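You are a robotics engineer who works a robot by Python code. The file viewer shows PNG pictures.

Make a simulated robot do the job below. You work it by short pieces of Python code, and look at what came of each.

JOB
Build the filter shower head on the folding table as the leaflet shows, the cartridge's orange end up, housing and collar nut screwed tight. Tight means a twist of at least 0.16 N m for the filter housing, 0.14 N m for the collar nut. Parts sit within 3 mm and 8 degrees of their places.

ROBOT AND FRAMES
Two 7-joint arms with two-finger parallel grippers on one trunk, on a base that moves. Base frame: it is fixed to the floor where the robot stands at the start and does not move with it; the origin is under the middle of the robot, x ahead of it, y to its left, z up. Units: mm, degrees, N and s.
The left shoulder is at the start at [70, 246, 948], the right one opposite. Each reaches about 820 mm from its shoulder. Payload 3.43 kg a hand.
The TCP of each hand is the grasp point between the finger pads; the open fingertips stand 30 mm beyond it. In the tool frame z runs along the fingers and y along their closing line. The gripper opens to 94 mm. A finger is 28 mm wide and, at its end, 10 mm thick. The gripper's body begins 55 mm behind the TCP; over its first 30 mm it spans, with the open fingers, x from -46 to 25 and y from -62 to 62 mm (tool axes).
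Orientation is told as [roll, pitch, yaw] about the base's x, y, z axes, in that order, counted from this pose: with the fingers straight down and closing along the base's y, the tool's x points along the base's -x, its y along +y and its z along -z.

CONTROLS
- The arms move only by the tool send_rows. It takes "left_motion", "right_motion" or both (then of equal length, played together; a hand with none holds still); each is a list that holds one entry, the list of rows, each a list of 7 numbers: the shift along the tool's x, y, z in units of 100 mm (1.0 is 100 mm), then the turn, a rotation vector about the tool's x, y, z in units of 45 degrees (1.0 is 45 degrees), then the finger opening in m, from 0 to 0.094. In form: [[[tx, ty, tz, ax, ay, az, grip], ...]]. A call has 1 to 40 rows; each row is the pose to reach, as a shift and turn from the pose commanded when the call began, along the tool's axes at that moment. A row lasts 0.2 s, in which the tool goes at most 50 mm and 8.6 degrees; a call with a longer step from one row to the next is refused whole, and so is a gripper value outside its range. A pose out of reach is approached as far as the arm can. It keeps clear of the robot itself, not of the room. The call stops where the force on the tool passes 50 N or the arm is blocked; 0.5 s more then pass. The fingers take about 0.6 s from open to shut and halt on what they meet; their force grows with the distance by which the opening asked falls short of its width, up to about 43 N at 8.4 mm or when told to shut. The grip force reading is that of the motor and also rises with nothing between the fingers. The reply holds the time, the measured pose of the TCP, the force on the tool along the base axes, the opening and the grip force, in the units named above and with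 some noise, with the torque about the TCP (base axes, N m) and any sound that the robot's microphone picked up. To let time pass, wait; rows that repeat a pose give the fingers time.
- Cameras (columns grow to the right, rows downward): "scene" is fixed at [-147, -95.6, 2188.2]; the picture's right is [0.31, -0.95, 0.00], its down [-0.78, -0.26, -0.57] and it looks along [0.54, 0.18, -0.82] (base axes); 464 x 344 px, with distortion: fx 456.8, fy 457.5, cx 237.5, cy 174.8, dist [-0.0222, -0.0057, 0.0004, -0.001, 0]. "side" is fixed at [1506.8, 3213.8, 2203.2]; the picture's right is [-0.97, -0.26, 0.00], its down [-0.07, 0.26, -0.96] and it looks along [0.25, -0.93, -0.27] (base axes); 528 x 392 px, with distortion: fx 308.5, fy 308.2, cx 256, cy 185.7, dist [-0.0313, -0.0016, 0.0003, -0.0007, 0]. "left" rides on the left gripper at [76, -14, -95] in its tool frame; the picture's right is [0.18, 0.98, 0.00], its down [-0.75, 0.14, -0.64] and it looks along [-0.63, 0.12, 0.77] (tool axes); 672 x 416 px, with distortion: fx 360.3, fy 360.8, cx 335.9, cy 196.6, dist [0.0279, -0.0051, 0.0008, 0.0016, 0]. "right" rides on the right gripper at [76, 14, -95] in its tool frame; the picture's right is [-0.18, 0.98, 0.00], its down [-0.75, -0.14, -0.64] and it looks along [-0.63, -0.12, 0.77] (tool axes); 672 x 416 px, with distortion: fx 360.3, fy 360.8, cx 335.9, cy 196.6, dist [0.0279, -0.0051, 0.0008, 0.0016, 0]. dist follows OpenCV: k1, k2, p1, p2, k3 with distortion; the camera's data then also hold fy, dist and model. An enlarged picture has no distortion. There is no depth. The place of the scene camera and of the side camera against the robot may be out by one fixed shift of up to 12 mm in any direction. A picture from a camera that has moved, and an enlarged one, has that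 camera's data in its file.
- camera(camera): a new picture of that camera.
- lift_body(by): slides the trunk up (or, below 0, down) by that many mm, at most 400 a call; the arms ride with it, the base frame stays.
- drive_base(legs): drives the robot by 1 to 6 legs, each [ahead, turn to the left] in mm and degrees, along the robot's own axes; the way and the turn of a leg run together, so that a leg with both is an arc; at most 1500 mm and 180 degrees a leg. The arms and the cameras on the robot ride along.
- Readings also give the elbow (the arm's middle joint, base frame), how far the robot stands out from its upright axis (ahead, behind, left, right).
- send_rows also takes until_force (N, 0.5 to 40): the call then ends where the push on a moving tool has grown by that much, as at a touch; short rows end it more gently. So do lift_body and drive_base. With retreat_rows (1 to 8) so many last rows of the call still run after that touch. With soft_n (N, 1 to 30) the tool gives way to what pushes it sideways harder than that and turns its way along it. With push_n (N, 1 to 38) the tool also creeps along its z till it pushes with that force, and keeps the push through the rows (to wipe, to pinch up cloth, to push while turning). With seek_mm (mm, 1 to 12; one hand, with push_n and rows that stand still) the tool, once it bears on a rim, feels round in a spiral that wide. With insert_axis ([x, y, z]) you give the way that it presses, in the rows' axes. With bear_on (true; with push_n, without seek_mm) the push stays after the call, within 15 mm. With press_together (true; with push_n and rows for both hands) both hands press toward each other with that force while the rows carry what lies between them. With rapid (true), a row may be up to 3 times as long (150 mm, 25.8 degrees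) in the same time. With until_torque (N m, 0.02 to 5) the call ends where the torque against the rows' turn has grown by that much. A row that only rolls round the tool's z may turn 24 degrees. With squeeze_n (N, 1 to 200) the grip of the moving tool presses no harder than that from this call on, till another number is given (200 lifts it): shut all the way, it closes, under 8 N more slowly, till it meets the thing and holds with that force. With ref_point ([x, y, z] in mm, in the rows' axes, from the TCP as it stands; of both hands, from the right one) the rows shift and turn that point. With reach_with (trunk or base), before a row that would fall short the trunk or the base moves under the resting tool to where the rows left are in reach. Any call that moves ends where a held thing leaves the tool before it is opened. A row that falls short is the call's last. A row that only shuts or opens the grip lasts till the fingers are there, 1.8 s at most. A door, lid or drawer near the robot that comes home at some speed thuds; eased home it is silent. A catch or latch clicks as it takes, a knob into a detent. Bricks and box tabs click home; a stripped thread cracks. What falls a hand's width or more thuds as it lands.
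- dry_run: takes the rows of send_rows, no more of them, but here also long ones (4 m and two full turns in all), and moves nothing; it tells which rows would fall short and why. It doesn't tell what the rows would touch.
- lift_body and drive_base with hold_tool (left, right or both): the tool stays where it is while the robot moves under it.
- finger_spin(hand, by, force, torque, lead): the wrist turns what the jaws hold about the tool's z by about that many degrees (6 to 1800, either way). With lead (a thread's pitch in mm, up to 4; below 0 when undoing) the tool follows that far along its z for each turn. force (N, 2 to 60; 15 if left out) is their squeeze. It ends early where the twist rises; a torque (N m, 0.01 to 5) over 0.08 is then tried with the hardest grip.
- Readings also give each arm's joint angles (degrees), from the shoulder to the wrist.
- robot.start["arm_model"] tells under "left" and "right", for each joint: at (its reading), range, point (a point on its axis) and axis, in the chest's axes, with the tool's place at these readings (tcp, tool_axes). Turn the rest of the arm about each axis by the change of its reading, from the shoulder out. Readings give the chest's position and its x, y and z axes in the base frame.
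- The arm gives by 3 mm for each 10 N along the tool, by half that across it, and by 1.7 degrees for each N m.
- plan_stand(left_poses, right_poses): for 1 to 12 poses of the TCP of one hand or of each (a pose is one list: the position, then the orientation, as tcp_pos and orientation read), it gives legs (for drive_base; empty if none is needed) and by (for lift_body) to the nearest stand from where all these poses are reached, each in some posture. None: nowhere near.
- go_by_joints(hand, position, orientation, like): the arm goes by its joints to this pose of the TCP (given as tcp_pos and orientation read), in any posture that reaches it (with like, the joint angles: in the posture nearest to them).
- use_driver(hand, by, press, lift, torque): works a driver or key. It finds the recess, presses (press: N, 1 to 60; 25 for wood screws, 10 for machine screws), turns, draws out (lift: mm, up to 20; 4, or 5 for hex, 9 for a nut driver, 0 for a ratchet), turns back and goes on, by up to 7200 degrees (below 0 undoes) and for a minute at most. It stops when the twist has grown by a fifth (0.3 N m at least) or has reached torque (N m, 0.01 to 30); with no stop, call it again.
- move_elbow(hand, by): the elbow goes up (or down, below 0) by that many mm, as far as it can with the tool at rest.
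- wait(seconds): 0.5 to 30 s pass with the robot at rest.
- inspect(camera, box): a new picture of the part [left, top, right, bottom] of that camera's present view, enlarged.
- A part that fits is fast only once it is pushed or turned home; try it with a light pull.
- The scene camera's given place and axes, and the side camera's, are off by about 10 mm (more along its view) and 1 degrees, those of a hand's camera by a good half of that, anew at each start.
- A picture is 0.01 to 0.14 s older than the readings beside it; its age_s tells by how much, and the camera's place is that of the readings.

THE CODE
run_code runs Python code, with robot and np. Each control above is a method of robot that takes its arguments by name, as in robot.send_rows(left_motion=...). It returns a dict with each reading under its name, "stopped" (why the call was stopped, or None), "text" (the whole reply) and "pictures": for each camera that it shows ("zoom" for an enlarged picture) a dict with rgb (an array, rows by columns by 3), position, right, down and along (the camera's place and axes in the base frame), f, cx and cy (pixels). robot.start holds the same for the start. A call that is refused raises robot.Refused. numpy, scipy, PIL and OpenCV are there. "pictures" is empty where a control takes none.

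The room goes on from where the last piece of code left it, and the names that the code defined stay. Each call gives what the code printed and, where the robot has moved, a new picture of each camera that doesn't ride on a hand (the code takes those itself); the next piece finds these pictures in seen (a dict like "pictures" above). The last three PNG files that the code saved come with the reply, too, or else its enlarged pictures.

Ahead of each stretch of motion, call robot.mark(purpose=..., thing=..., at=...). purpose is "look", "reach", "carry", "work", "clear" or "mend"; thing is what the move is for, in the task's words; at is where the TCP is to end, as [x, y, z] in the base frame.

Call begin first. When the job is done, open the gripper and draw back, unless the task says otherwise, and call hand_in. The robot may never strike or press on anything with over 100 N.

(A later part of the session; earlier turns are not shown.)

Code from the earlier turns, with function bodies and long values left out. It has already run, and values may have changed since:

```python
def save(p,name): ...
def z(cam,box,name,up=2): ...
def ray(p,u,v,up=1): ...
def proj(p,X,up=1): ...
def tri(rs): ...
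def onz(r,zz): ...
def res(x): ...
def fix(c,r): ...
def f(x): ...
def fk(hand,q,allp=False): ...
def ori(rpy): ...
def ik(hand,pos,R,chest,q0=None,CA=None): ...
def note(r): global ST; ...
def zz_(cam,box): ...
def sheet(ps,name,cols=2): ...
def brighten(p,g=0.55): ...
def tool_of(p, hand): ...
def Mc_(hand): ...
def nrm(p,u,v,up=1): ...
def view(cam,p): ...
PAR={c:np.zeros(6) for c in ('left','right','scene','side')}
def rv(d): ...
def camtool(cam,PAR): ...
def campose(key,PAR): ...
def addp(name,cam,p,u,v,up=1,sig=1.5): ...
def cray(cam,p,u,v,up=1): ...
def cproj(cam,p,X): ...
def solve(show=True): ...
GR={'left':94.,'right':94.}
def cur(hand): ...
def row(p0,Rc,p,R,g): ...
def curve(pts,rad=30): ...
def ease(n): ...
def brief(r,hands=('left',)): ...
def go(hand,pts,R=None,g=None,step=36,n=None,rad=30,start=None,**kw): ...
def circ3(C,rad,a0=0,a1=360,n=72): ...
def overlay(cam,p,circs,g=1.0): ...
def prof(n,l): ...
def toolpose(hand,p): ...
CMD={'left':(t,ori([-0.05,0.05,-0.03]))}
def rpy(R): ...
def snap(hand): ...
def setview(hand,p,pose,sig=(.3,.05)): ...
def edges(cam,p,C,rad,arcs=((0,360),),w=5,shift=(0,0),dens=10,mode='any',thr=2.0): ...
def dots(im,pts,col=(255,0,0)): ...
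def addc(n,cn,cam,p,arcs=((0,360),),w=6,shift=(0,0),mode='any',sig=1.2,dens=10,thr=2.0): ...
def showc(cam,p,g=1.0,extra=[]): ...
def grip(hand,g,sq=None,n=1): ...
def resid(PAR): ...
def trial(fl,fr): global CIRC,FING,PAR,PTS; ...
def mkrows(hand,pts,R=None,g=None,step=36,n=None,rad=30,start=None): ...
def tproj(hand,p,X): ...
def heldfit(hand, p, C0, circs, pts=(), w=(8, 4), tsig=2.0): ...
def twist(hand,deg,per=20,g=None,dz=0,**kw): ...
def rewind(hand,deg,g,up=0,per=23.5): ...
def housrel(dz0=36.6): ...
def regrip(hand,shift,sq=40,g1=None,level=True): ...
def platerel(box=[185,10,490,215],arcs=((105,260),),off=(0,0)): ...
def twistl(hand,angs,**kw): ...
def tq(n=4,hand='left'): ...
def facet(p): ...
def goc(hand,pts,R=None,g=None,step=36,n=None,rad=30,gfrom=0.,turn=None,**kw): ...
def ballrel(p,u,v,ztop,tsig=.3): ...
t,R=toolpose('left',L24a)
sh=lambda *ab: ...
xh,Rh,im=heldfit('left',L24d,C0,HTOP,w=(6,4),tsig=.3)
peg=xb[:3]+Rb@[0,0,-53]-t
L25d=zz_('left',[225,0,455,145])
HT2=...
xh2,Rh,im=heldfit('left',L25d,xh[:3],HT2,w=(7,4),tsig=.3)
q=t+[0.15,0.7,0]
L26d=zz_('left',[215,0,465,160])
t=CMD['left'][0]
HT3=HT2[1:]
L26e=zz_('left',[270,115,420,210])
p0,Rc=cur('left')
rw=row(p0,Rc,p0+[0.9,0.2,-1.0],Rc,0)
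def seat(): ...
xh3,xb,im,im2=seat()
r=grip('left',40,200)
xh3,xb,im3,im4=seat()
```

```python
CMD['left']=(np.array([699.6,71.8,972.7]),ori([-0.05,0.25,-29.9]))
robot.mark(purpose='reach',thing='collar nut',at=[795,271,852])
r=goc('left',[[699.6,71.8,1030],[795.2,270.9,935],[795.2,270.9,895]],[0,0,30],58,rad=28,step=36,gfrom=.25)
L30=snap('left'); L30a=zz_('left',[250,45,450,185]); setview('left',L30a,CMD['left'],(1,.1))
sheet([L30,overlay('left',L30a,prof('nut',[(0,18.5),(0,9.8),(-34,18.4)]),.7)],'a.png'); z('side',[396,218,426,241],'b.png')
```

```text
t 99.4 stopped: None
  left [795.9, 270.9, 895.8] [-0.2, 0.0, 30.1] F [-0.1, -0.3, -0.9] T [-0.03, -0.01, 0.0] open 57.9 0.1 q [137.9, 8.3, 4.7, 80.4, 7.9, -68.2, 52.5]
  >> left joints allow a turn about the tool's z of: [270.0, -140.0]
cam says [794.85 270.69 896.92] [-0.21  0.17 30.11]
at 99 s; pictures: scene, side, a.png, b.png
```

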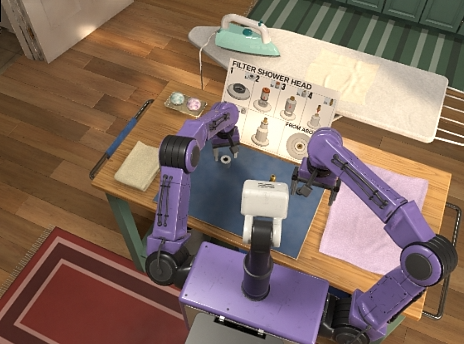

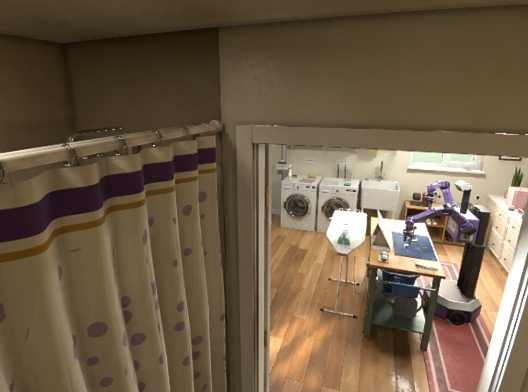

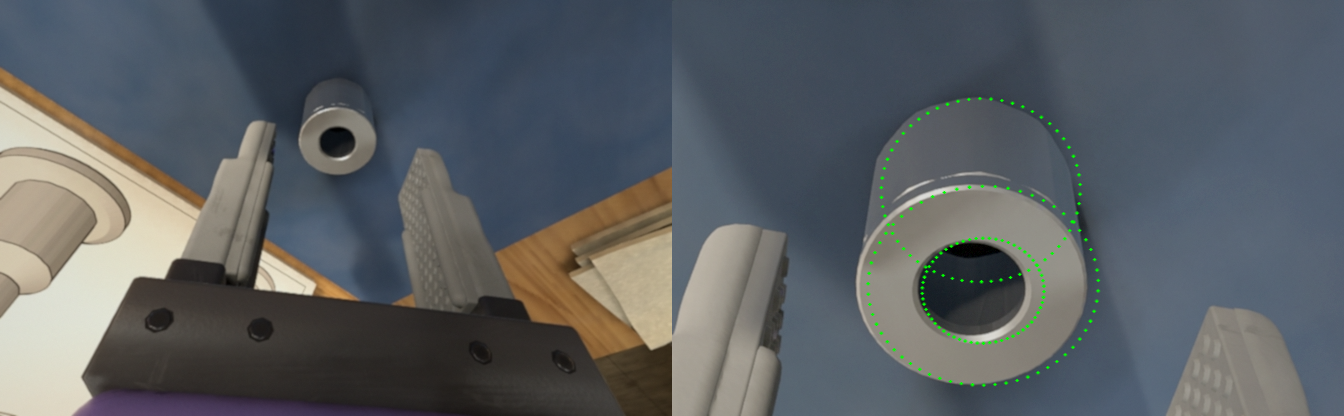

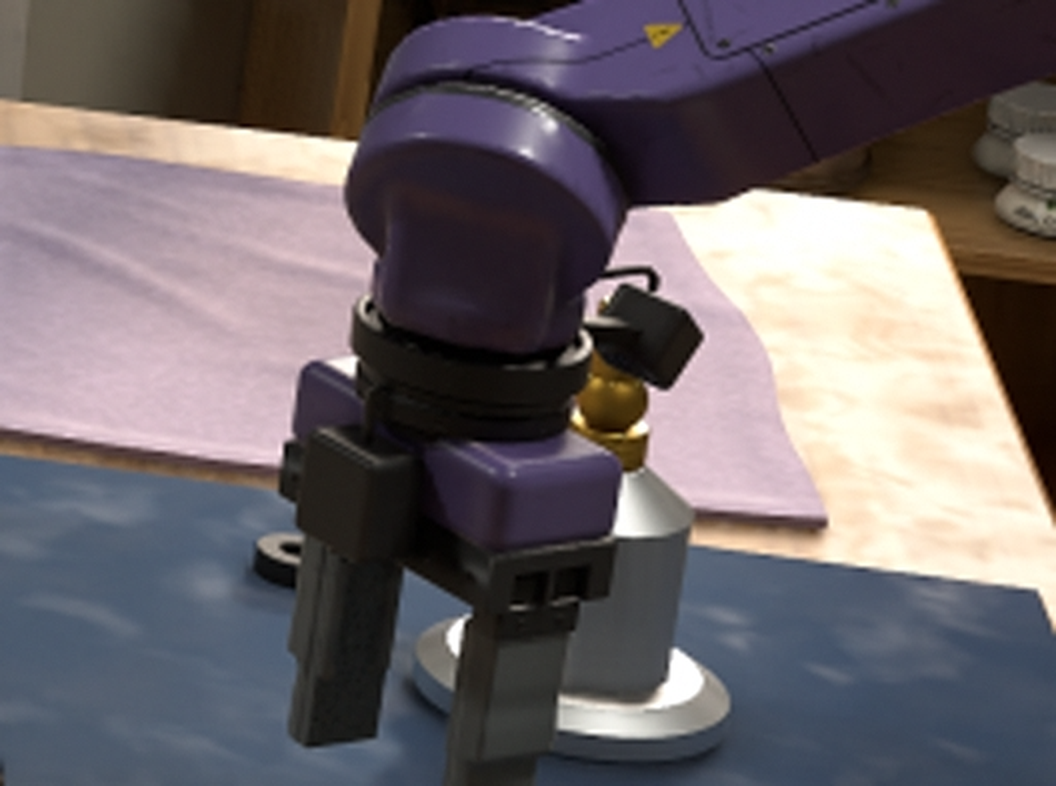

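```python
def nutrel(p,C0,w=(8,4),tsig=.3,top=((-85,95),),bot=((125,250),),hole=True):
    t,R=toolpose('left',p); yw=rpy(R)[2]; sh=lambda ab:tuple((a+yw,b+yw) for a,b in ab)
    cs=[(*PAR['Cnut_top'],sh(top),'any')]+([(*PAR['Cnut_bot'],sh(bot),'any')] if bot else [])+([(*NH,sh(((130,240),)),'out+')] if hole else [])
    x,Rr,im=heldfit('left',p,C0,cs,w=w,tsig=tsig); print('nut top - TCP',x[:3]-t); return x,Rr,im,x[:3]-t
t,R=CMD['left']; C0=onz(cray('left',L30a,972-672,289),848.4); print(C0-t)
x,Rr,im,rel=nutrel(L30a,C0,hole=False)
rel=(rel+C0-t)/2; tgt=t[:2]+rel[:2]+(R@[0,.45,0])[:2]
goc('left',[[*tgt,886],[*tgt,t[2]+rel[2]+3.0]],ori([0.15,0,30]),None,rad=8,step=13)
L31a=zz_('left',[240,90,460,245]); setview('left',L31a,(CMD['left'][0],ori([0,0,30.1])),(1,.1))
x,Rr,im2,rel=nutrel(L31a,t+rel,hole=False); sheet([im,im2,L31a],'a.png')
```

```text
[  0.65  -1.66 -46.6 ]
held [796.46 269.49 848.01   0.22   0.11] +- [0.22 0.18 0.3  0.27 0.28] cost 5.8 52
nut top - TCP [  1.26  -1.41 -46.99]
t 100.9 stopped: None
  left [798.0, 269.5, 852.1] [-0.2, 0.0, 30.1] F [-0.5, 0.3, 0.1] T [0.0, -0.01, 0.03] open 57.9 0.2 q [133.0, 7.9, 4.4, 80.4, 6.3, -62.2, 50.5]
  >> left joints allow a turn about the tool's z of: [260.0, -140.0]
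held [795.62 269.36 848.7    0.2    0.09] +- [0.18 0.15 0.16 0.27 0.27] cost 6.4 52
nut top - TCP [-0.31 -0.39 -2.5 ]
at 101 s; pictures: scene, side, a.png
```

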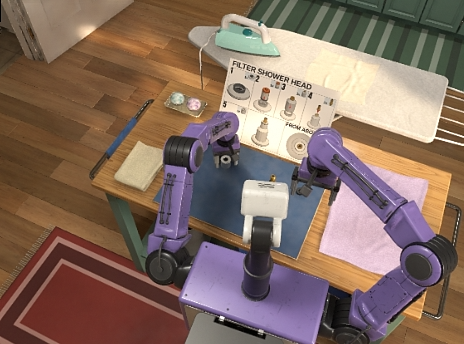

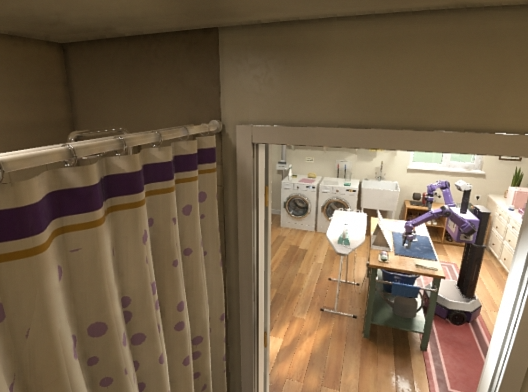

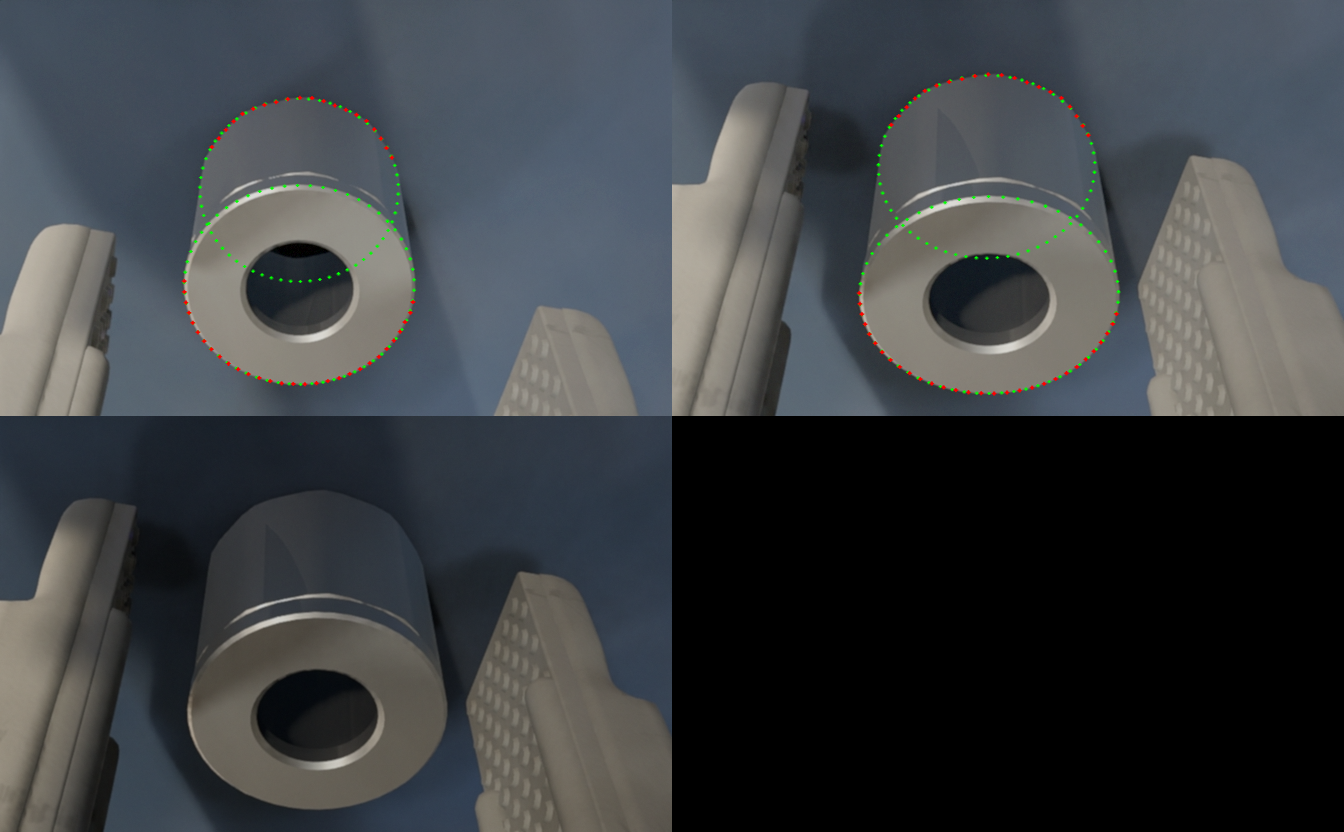

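```python
r=grip('left',0,40)
L32a=zz_('left',[240,90,460,245])
if 33<r['left_opening']<39 and r['left_finger_force']>20:
    robot.mark(purpose='carry',thing='collar nut',at=[700,72,952])
    CMD['left']=(np.array([796.6,269.6,851.6]),ori([-0.15,0.03,30.1])); q=CMD['left'][0]
    r=goc('left',[q+[0,0,45],[735,140,1035],[700,71.7,1035],[700,71.7,1016]],[0,0,40],None,rad=30,step=32)
    L33=snap('left'); L33a=zz_('left',[225,0,465,245]); setview('left',L33a,CMD['left'],(1,.1))
    sheet([L32a,L33a],'a.png'); z('side',[396,216,426,239],'b.png')
```

```text
t 101.9 stopped: None
  left [797.8, 270.4, 852.3] [-0.2, 0.0, 30.1] F [-0.7, 0.2, -0.1] T [-0.03, 0.01, 0.01] open 35.2 42.9 q [133.1, 7.9, 4.4, 80.6, 6.3, -62.1, 50.5]
  >> left_mean force: [-0.21, 0.0, 0.04]
  >> right_mean force: [-0.11, -0.04, -0.12]
  >> left joints allow a turn about the tool's z of: [260.0, -140.0]
t 105.4 stopped: None
  left [700.7, 73.0, 1015.9] [0.2, 0.0, 40.0] F [0.1, 0.6, -0.6] T [-0.02, -0.02, -0.01] open 35.1 42.8 q [159.9, -7.3, 21.8, 90.6, 21.9, -80.7, 86.4]
  >> left joints allow a turn about the tool's z of: [350.0, -50.0]
cam says [ 699.17   71.09 1016.93] [ 0.2   0.17 39.93]
at 105 s; pictures: scene, side, a.png, b.png
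```

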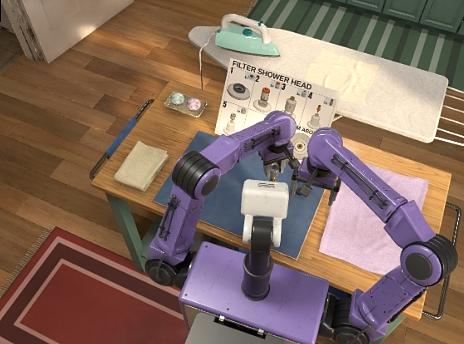

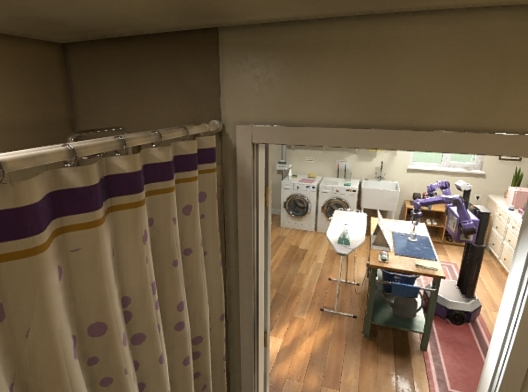

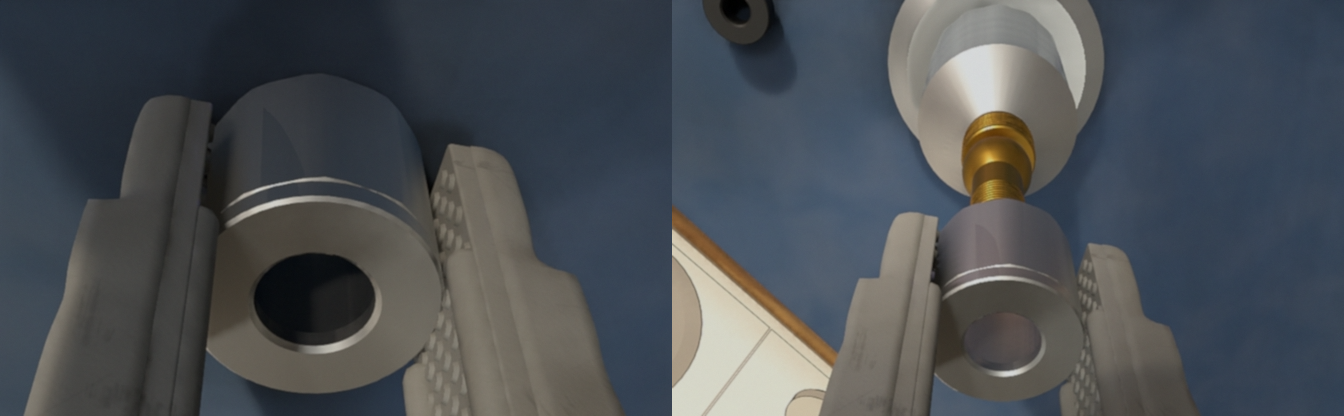

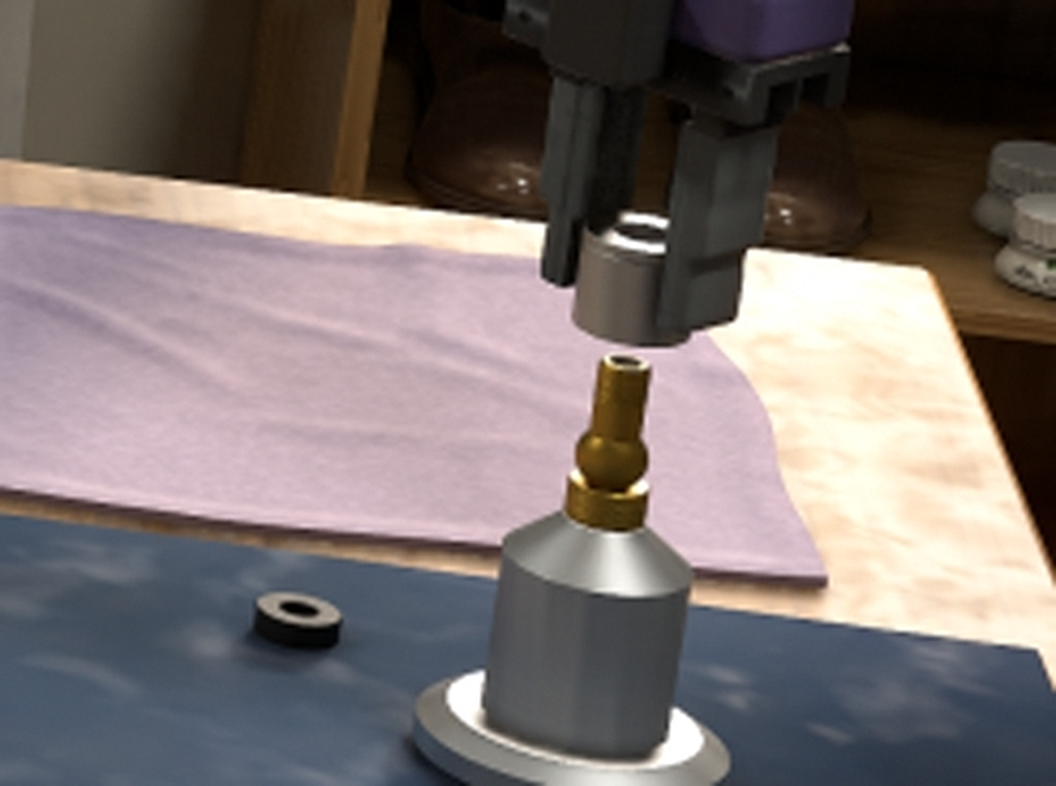

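```python
RT=ori([0.15,0.05,40]); yw=40
L33b=zz_('left',[230,0,440,130]); L33c=zz_('left',[240,90,460,245]); L33d=zz_('left',[280,58,392,128])
setview('left',L33b,(CMD['left'][0],RT),(1,.1)); t=CMD['left'][0]
HT4=[(*PAR['Ch_br'],sh((120,250)),'out+'),(*PAR['Ch_sh'],sh((35,75),(130,240),(295,330)),'out-'),(PAR['Cp_rim'][0]-73.8,PAR['Cp_rim'][1],sh((65,115),(255,305)),'out-')]
xh,Rh,im=heldfit('left',L33b,np.array([700.5,70.8,920]),HT4,w=(12,6,4),tsig=.2); print('socket - TCP',xh[:3]-t)
xn,Rn,im2,nrel=nutrel(L33c,t+[0,-.5,-2.5],tsig=1.,top=((-45,75),),bot=((130,235),),hole=False)
nbot=xn[:3]+Rn@[0,0,-34]-t; print('nut bottom',nbot)
im3=overlay('left',L33d,[(xh[:3]+Rh@[-.1,-.7,45.3+dz],r_) for dz,r_ in ((-27.05,7.94),(-14,8))]+[(xh[:3],12.38)],.7)
sheet([im,im2,im3,L33d],'a.png')
```

```text
held [698.98  69.74 920.51  -0.13  -0.01] +- [0.08 0.09 0.28 0.09 0.09] cost 2.5 62
socket - TCP [ -1.02  -1.96 -95.49]
held [ 699.29   70.9  1013.65    0.23   -1.02] +- [0.41 0.52 0.34 0.89 0.72] cost 6.8 39
nut top - TCP [-0.71 -0.8  -2.35]
nut bottom [ -0.1   -0.66 -36.35]
at 105 s; pictures: a.png
```

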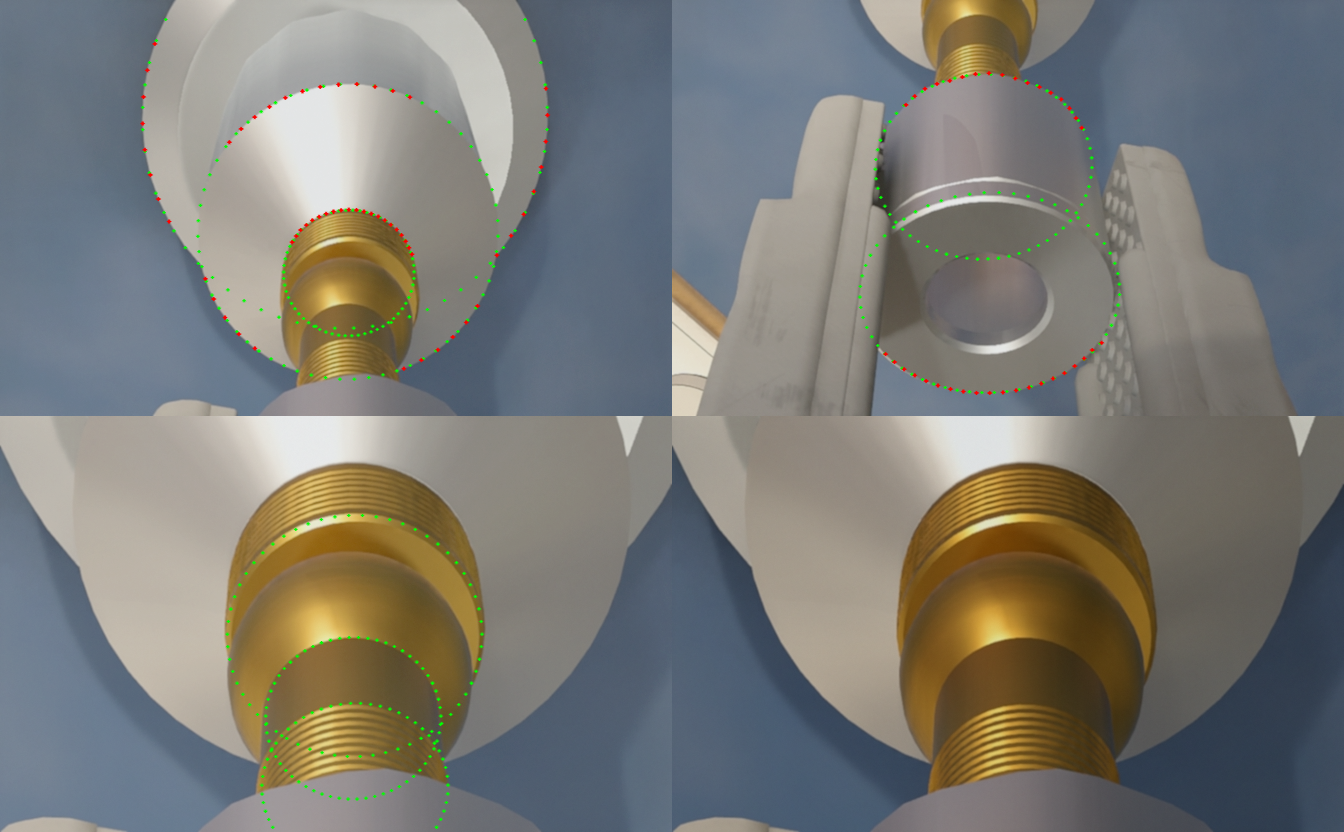

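```python
CMD['left']=(t,RT); q=t+[-0.75,-1.7,0]
r=goc('left',[q+[0,0,-8],[q[0],q[1],976]],[0,0,40],None,rad=6,step=10)
def asmrel(w=(10,6,4),z0=920.3):
    p=zz_('left',[220,0,460,155]); t,R=CMD['left']; R=cur('left')[1]; setview('left',p,(t,R),(1,.1)); yw=rpy(R)[2]; sh=lambda *ab:tuple((a+yw,b+yw) for a,b in ab)
    H=[(*PAR['Ch_sh'],sh((85,280)),'any'),(PAR['Cp_rim'][0]-73.8,PAR['Cp_rim'][1],sh((80,290)),'out-')]
    xh,Rh,im=heldfit('left',p,np.r_[t[:2]+[-.3,-.3],z0],H,w=w,tsig=.15); print('socket - TCP',xh[:3]-t); return p,im,xh[:3]-t
p,im,srel=asmrel(); L34c=zz_('left',[240,70,460,245]); sheet([im,L34c],'a.png'); z('side',[396,216,426,239],'b.png')
```

```text
t 107.1 stopped: None
  left [699.9, 70.9, 976.2] [0.1, 0.0, 40.0] F [0.3, -0.1, 0.3] T [0.03, -0.02, 0.05] open 35.1 42.8 q [157.4, -8.7, 21.3, 93.9, 19.7, -73.1, 83.6]
  >> left joints allow a turn about the tool's z of: [350.0, -40.0]
held [698.76  70.53 920.95  -0.31   0.16] +- [0.1  0.12 0.3  0.1  0.09] cost 5.7 56
socket - TCP [ -0.49   0.53 -55.05]
at 107 s; pictures: scene, side, a.png, b.png
```

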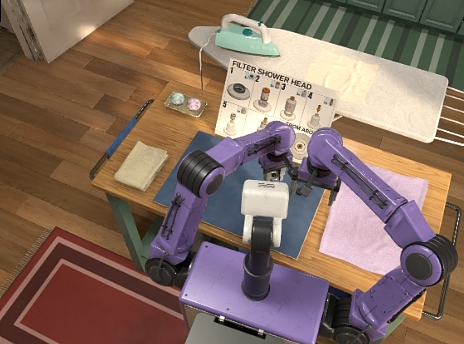

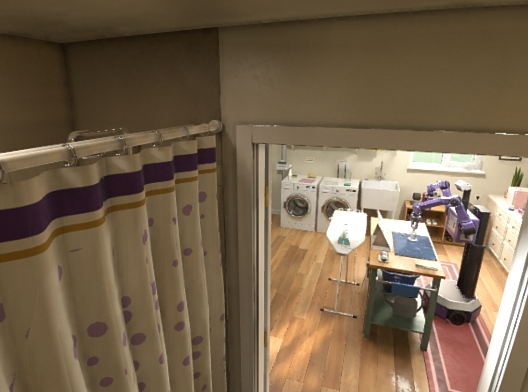

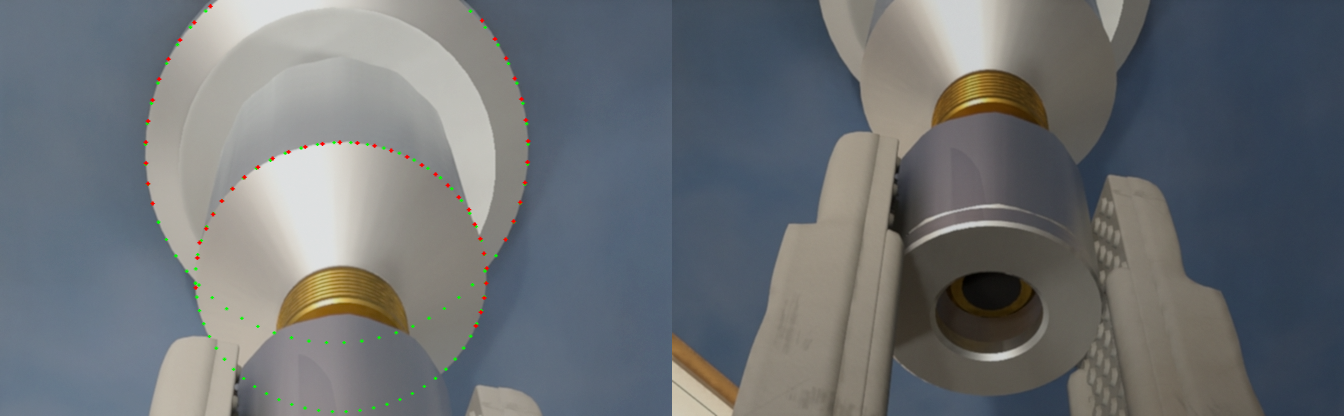

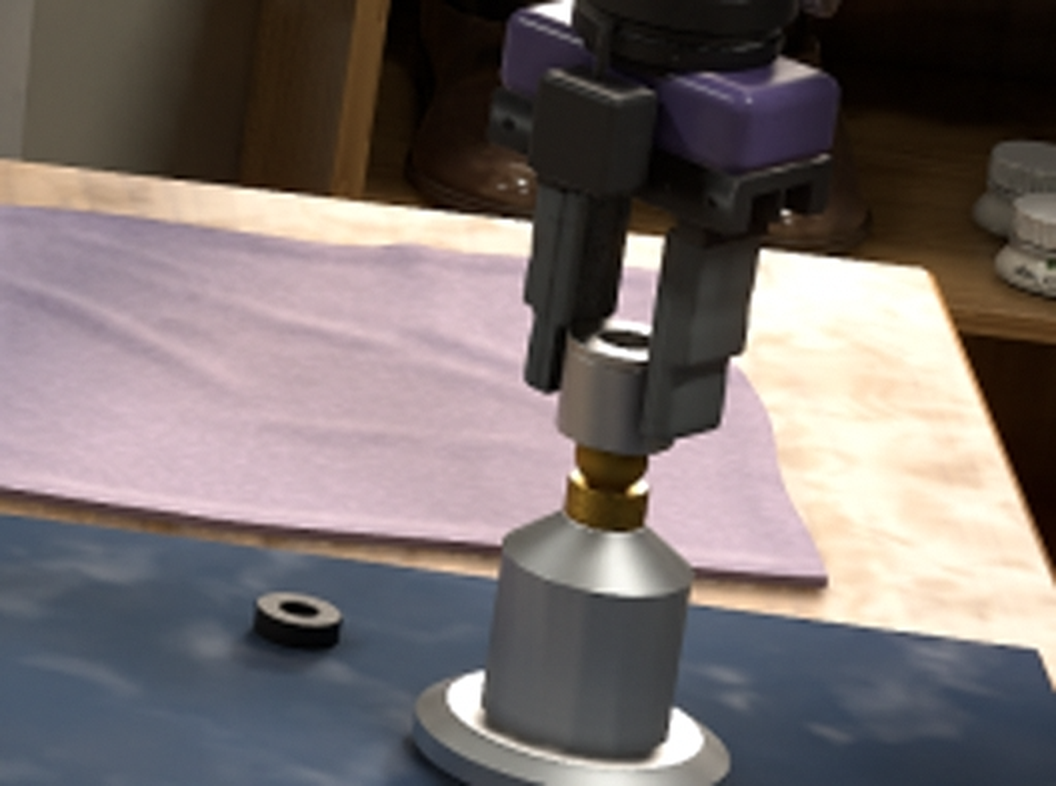

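```python
t=CMD['left'][0]; q=t+[-0.2,0.9,0]
r=goc('left',[q+[0,0,-2],q+[0,0,-33]],None,None,rad=1.5,n=16,until_force=4)
p,im,srel=asmrel(); L35c=zz_('left',[240,70,460,265]); setview('left',L35c,(CMD['left'][0],cur('left')[1]),(1,.1))
sheet([im,L35c],'a.png'); z('side',[396,216,426,239],'b.png')
```

```text
t 110.1 stopped: stopped in row 12 (left hand): the force on the tool changed by as much as was asked; the commanded pose now lies on the row's line, as far along as the tool got
  left [699.2, 69.9, 953.0] [0.1, 0.0, 40.0] F [-0.5, 0.5, -0.5] T [-0.1, -0.08, 0.02] open 35.1 43.1 q [155.9, -9.4, 20.9, 95.7, 18.4, -68.8, 82.0]
  >> left joints allow a turn about the tool's z of: [350.0, -40.0]
  >> stopped in row 12 (left hand): the force on the tool changed by as much as was asked; the commanded pose now lies on the row's line, as far along as the tool got
held [699.21  69.6  920.46  -0.12   0.37] +- [0.09 0.11 0.26 0.08 0.08] cost 9.8 57
socket - TCP [  0.01  -0.3  -32.54]
at 110 s; pictures: scene, side, a.png, b.png
```

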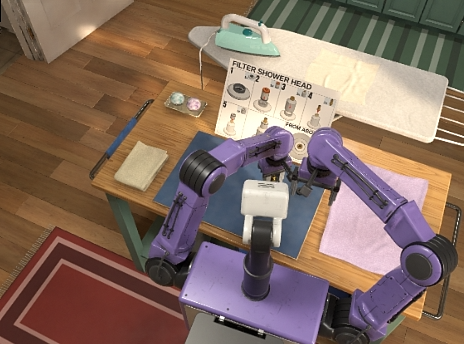

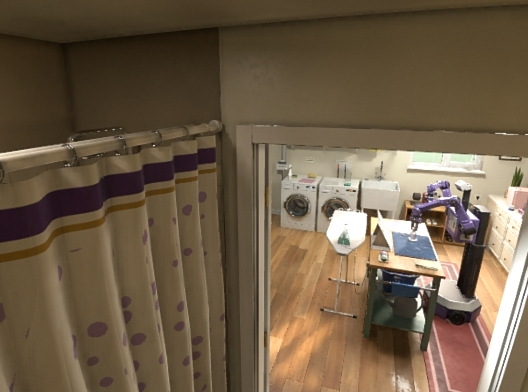

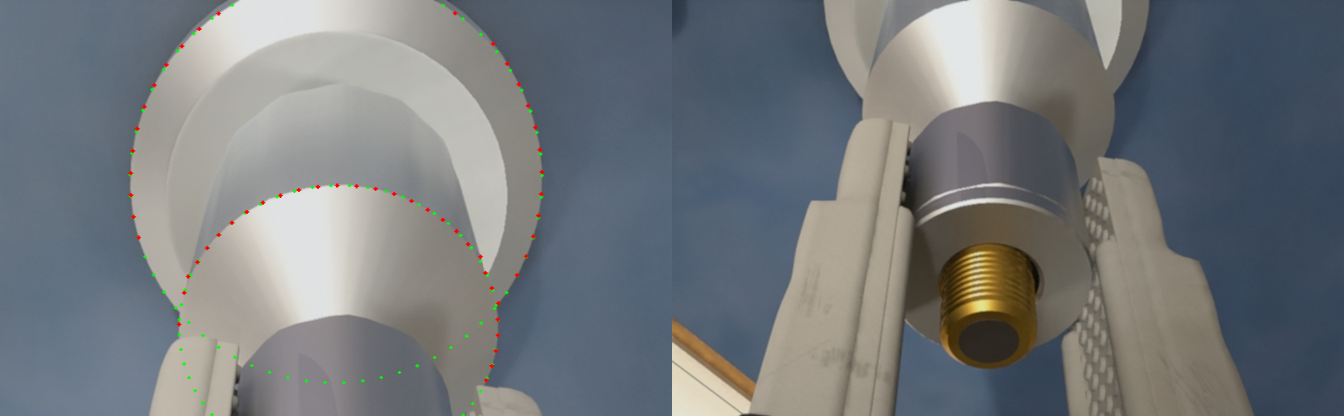

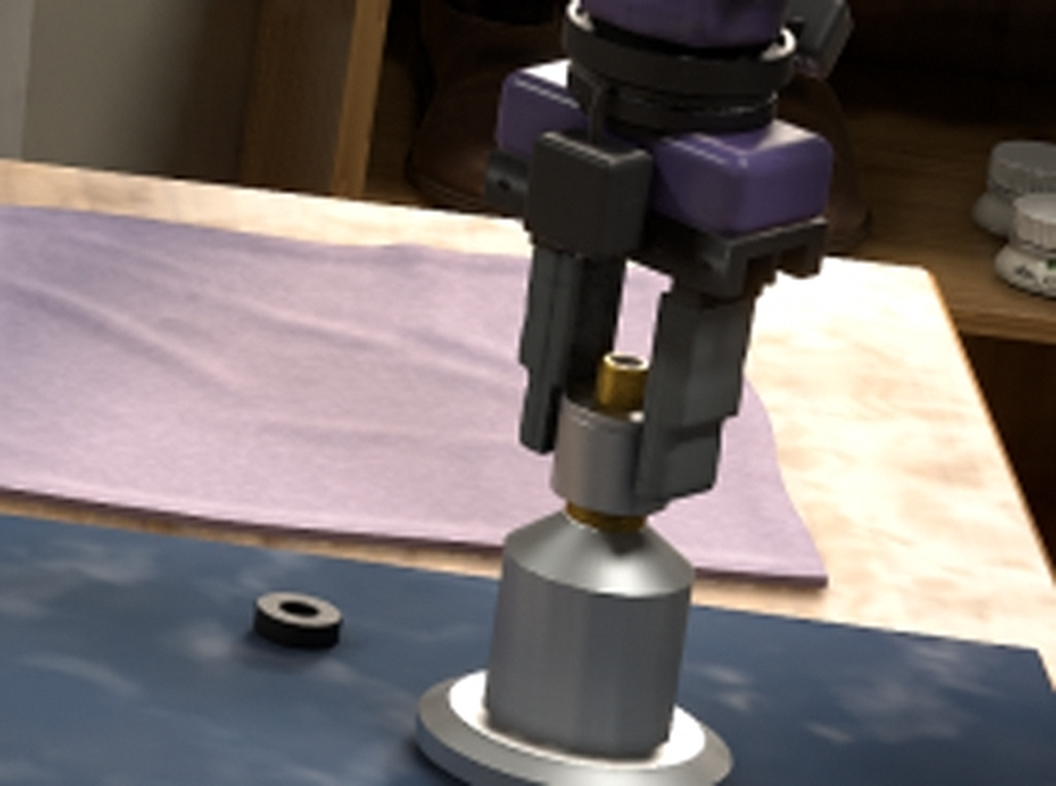

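```python
robot.mark(purpose='work',thing='collar nut',at=[699,70,945])
r=twist('left',280,20,push_n=8,until_torque=0.15)
p,im,srel=asmrel(); L36c=zz_('left',[240,70,460,265]); setview('left',L36c,(CMD['left'][0],cur('left')[1]),(1,.1))
sheet([im,L36c],'a.png'); z('side',[396,218,426,241],'b.png')
```

```text
t 113.5 stopped: None
  left [700.2, 69.9, 952.8] [-0.4, 0.4, 120.1] F [3.4, -2.7, 5.1] T [-0.13, -0.13, 0.02] open 35.1 42.8 q [116.8, 28.2, 73.9, 96.0, -35.5, -102.3, -144.5]
  >> left joints allow a turn about the tool's z of: [70.0, -300.0]
held [700.93  69.7  921.81  -0.68  -0.86] +- [0.11 0.1  0.25 0.08 0.08] cost 13.7 57
socket - TCP [  0.73  -0.2  -30.99]
at 113 s; pictures: scene, side, a.png, b.png
```

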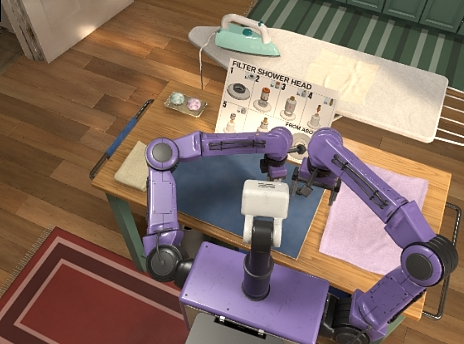

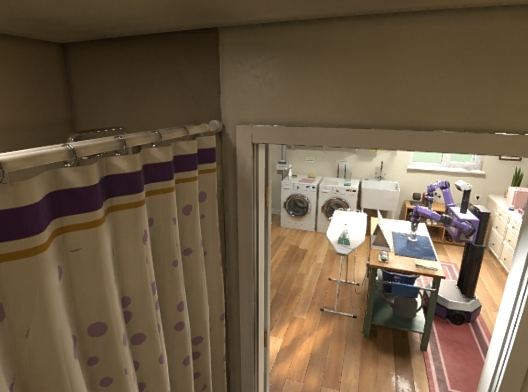

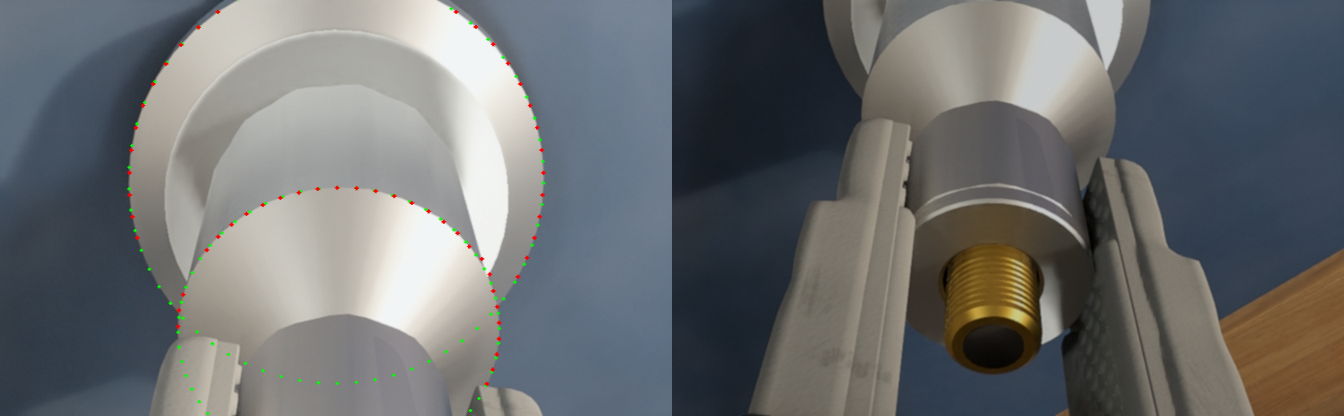

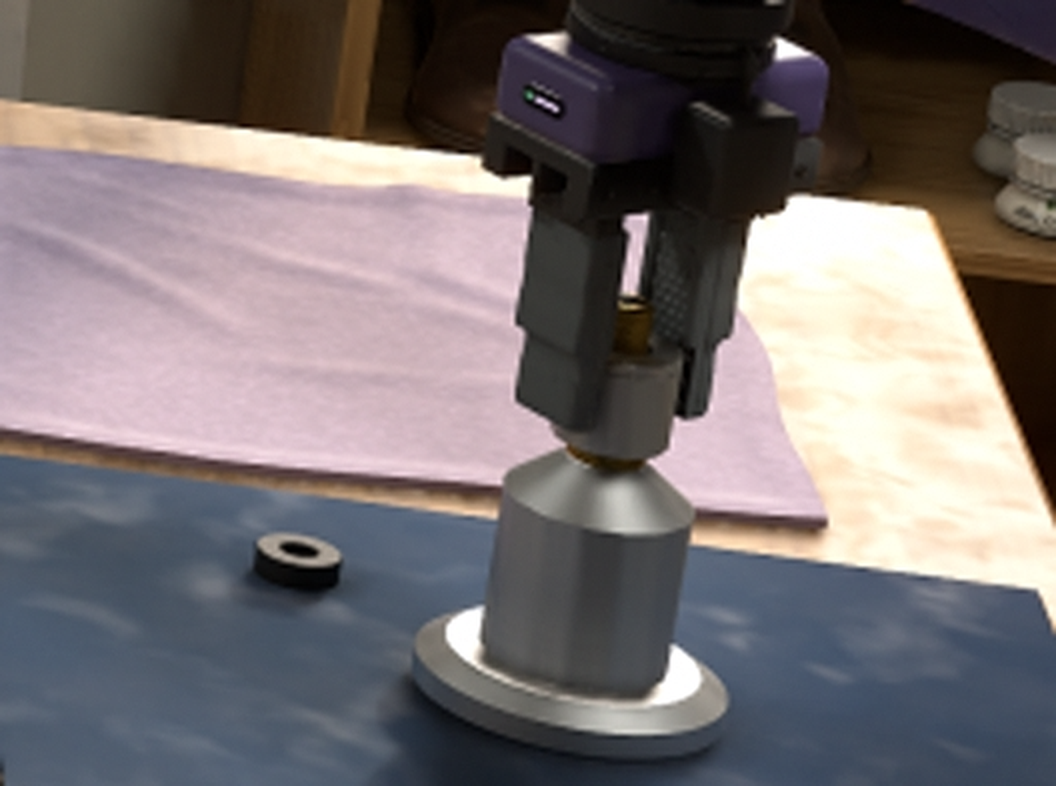

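```python
NT=280
def regrip2(shift,sq=40):
    p0,Rc=cur('left'); R=ori([0,0,rpy(Rc)[2]]); rw=row(p0,Rc,p0+np.array(shift),R,GR['left']-4)
    r=note(robot.send_rows(left_motion=[[rw,rw[:6]+[0.0]]],squeeze_n=sq)); GR['left']=0; brief(r); CMD['left']=cur('left'); return r
def nutstroke(back,fwd,up,per=15,push=10,ut=0.1):
    global NT
    r=rewind('left',back,50,up)
    p,im,srel=asmrel(w=(12,6,4))
    c=zz_('left',[240,80,460,255]); setview('left',c,CMD['left'],(1,.1)); t,R=CMD['left']
    xn,Rn,im2,nrel=nutrel(c,t+srel+[0,0,30.1-NT/180],w=(10,5,4),tsig=.2,top=((-85,-35),(55,100)),bot=((130,240),),hole=False)
    print('nut top over socket',nrel[2]-srel[2],'expected',30.15-NT/180)
    shv=(srel[:2]+nrel[:2])/2+(R@[0,.45,0])[:2]; dz=np.clip(nrel[2]+2.4,-3,4); print('shift',shv,dz)
    if np.linalg.norm(srel[:2]-nrel[:2])<1.5 and np.linalg.norm(shv)<4:
        r=regrip2([*shv,dz]); y0=r['left_orientation'][2]
        r=twist('left',fwd,per,push_n=push,until_torque=ut); NT+=(y0-r['left_orientation'][2])%360; print('NT',NT)
        p,im3,srel=asmrel(); sheet([im,im2,im3,zz_('left',[240,70,460,285])],'a.png')
    else: sheet([im,im2],'a.png')
    z('side',[396,218,426,241],'b.png'); return r
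r=nutstroke(290,295,2)
```

```text
t 117.3 stopped: None
  left [699.6, 69.8, 950.8] [0.2, -0.2, 49.9] F [-0.6, 0.6, -0.4] T [0.0, -0.02, 0.01] open 50.4 0.0 q [155.9, -9.9, 20.7, 95.8, 18.8, -68.5, 91.7]
  >> left joints allow a turn about the tool's z of: [360.0, -40.0]
elbow [421.8, 186.3, 1287.6]
held [700.9   67.8  920.44  -0.3    0.18] +- [0.09 0.12 0.26 0.1  0.08] cost 11.4 57
socket - TCP [  1.3   -2.   -30.36]
held [700.83  67.96 948.22  -0.04  -0.11] +- [0.11 0.17 0.21 0.2  0.21] cost 6.7 35
nut top - TCP [ 1.23 -1.84 -2.58]
nut top over socket 27.782536258568143 expected 28.59444444444444
shift [ 0.92 -1.63] -0.18238565914166438
t 118.2 stopped: None
  left [699.9, 68.7, 952.8] [-0.2, -0.1, 49.9] F [1.8, 1.2, 2.6] T [0.22, 0.0, 0.02] open 35.8 42.8 q [155.8, -9.9, 20.8, 95.8, 18.7, -68.1, 91.5]
  >> left joints allow a turn about the tool's z of: [360.0, -40.0]
t 122.8 stopped: None
  left [701.3, 68.0, 949.2] [-0.3, 0.5, 115.4] F [3.5, -0.9, 7.8] T [0.08, 0.01, 0.03] open 35.8 42.8 q [115.1, 28.3, 75.6, 96.1, -36.4, -103.3, -148.1]
  >> left joints allow a turn about the tool's z of: [60.0, -300.0]
NT 574.5
held [702.25  67.27 921.01  -0.55  -0.74] +- [0.09 0.1  0.25 0.09 0.07] cost 11.9 59
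socket - TCP [  0.95  -0.73 -28.19]
at 123 s; pictures: scene, side, a.png, b.png
```

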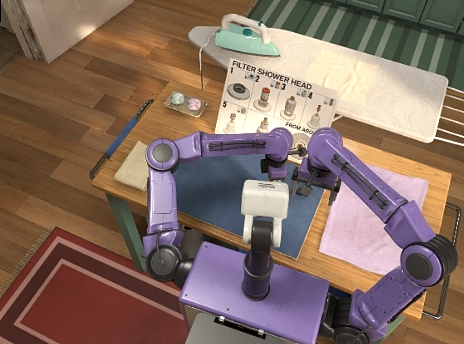

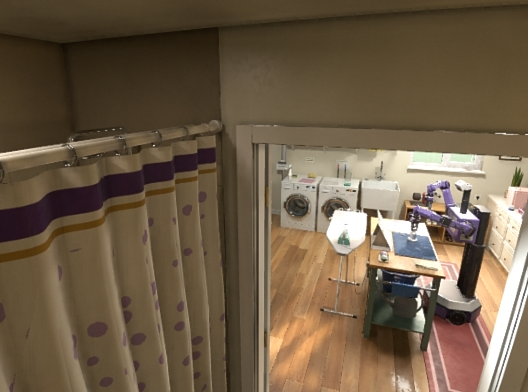

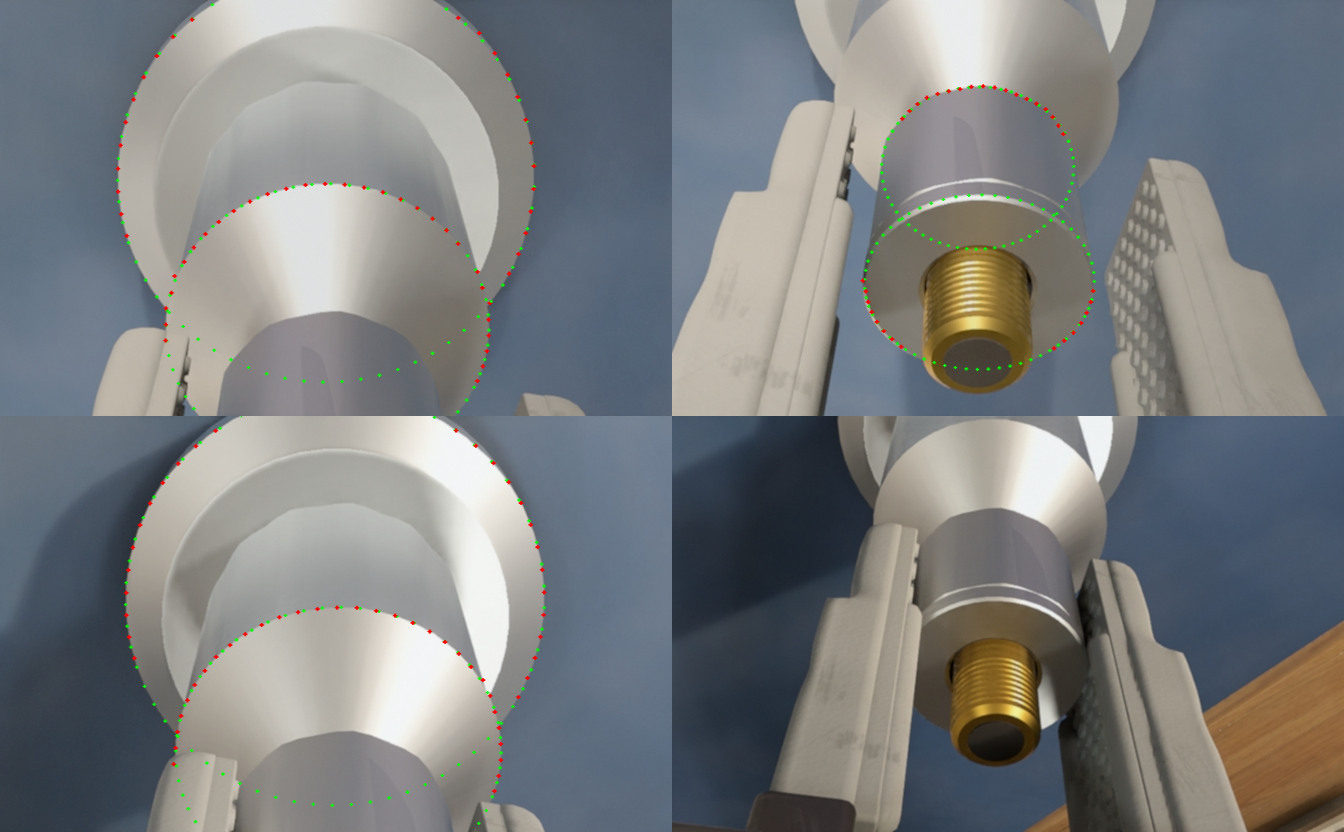

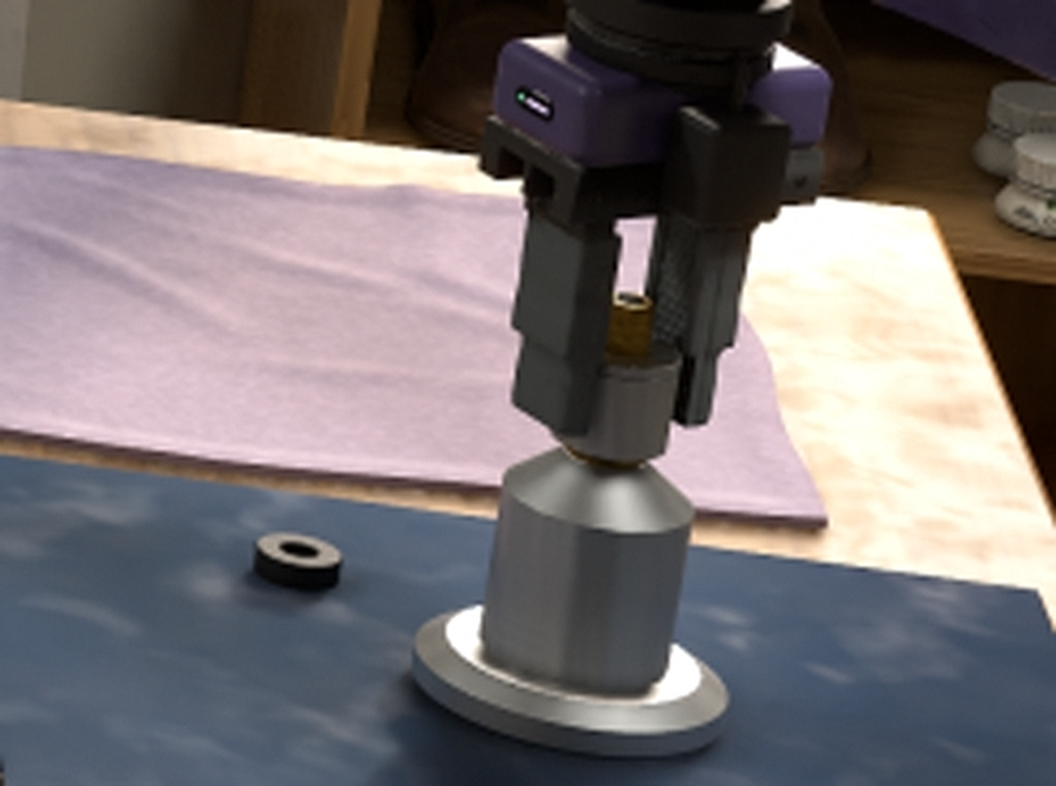

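```python
import inspect as _i
def nutstroke(back,angs,up,push=10,ut=0.1):
    global NT
    r=rewind('left',back,50,up)
    p,im,srel=asmrel(w=(12,6,4))
    c=zz_('left',[240,80,460,255]); setview('left',c,CMD['left'],(1,.1)); t,R=CMD['left']
    xn,Rn,im2,nrel=nutrel(c,t+srel+[0,0,29.8-NT/144],w=(10,5,4),tsig=.2,top=((-85,-35),(55,100)),bot=((130,240),),hole=False)
    print('nut top over socket',nrel[2]-srel[2],'expected',29.8-NT/144)
    shv=(srel[:2]+nrel[:2])/2+(R@[0,.45,0])[:2]; dz=np.clip(nrel[2]+2.4,-3,4); print('shift',shv,dz)
    if np.linalg.norm(srel[:2]-nrel[:2])<1.5 and np.linalg.norm(shv)<4:
        r=regrip2([*shv,dz]); y0=r['left_orientation'][2]
        r=twistl('left',angs,push_n=push,until_torque=ut); NT+=(y0-r['left_orientation'][2])%360; print('NT',NT)
        p,im3,srel=asmrel(); sheet([im,im2,im3,zz_('left',[240,70,460,285])],'a.png')
    else: sheet([im,im2],'a.png')
    z('side',[396,218,426,241],'b.png'); return r
r=nutstroke(292,np.arange(1,21)*14.6,2.5)
```

```text
t 127.0 stopped: None
  left [698.2, 67.4, 947.9] [-0.2, -0.3, 47.3] F [-0.5, -0.2, 0.1] T [0.01, -0.01, 0.0] open 49.9 0.1 q [155.6, -10.1, 20.8, 96.0, 18.6, -67.5, 88.8]
  >> left joints allow a turn about the tool's z of: [360.0, -40.0]
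elbow [423.1, 187.6, 1287.2]
held [698.56  65.76 920.86  -0.29   0.08] +- [0.08 0.11 0.24 0.09 0.07] cost 6.0 57
socket - TCP [  0.36  -1.64 -27.04]
held [698.46  65.84 947.18  -0.04  -0.1 ] +- [0.11 0.17 0.2  0.2  0.21] cost 6.6 35
nut top - TCP [ 0.26 -1.56 -0.72]
nut top over socket 26.325745139522837 expected 25.81041666666667
shift [-0.02 -1.3 ] 1.6825154051489561
t 127.9 stopped: None
  left [697.9, 67.5, 948.5] [-0.1, 0.3, 47.0] F [-0.8, -0.3, 0.5] T [0.14, 0.04, 0.05] open 36.2 42.6 q [155.4, -9.9, 20.9, 95.6, 18.9, -68.2, 88.7]
  >> left joints allow a turn about the tool's z of: [360.0, -40.0]
t 132.5 stopped: None
  left [699.7, 66.6, 946.3] [0.1, 0.1, 115.0] F [-0.1, 0.1, 9.4] T [0.15, -0.08, 0.07] open 36.2 42.7 q [114.8, 27.9, 75.2, 95.5, -36.1, -103.1, -148.7]
  >> left joints allow a turn about the tool's z of: [60.0, -300.0]
NT 866.5
held [700.51  65.6  920.58  -0.26  -0.23] +- [0.09 0.1  0.24 0.08 0.07] cost 4.7 58
socket - TCP [  0.81  -1.   -25.72]
at 133 s; pictures: scene, side, a.png, b.png
```

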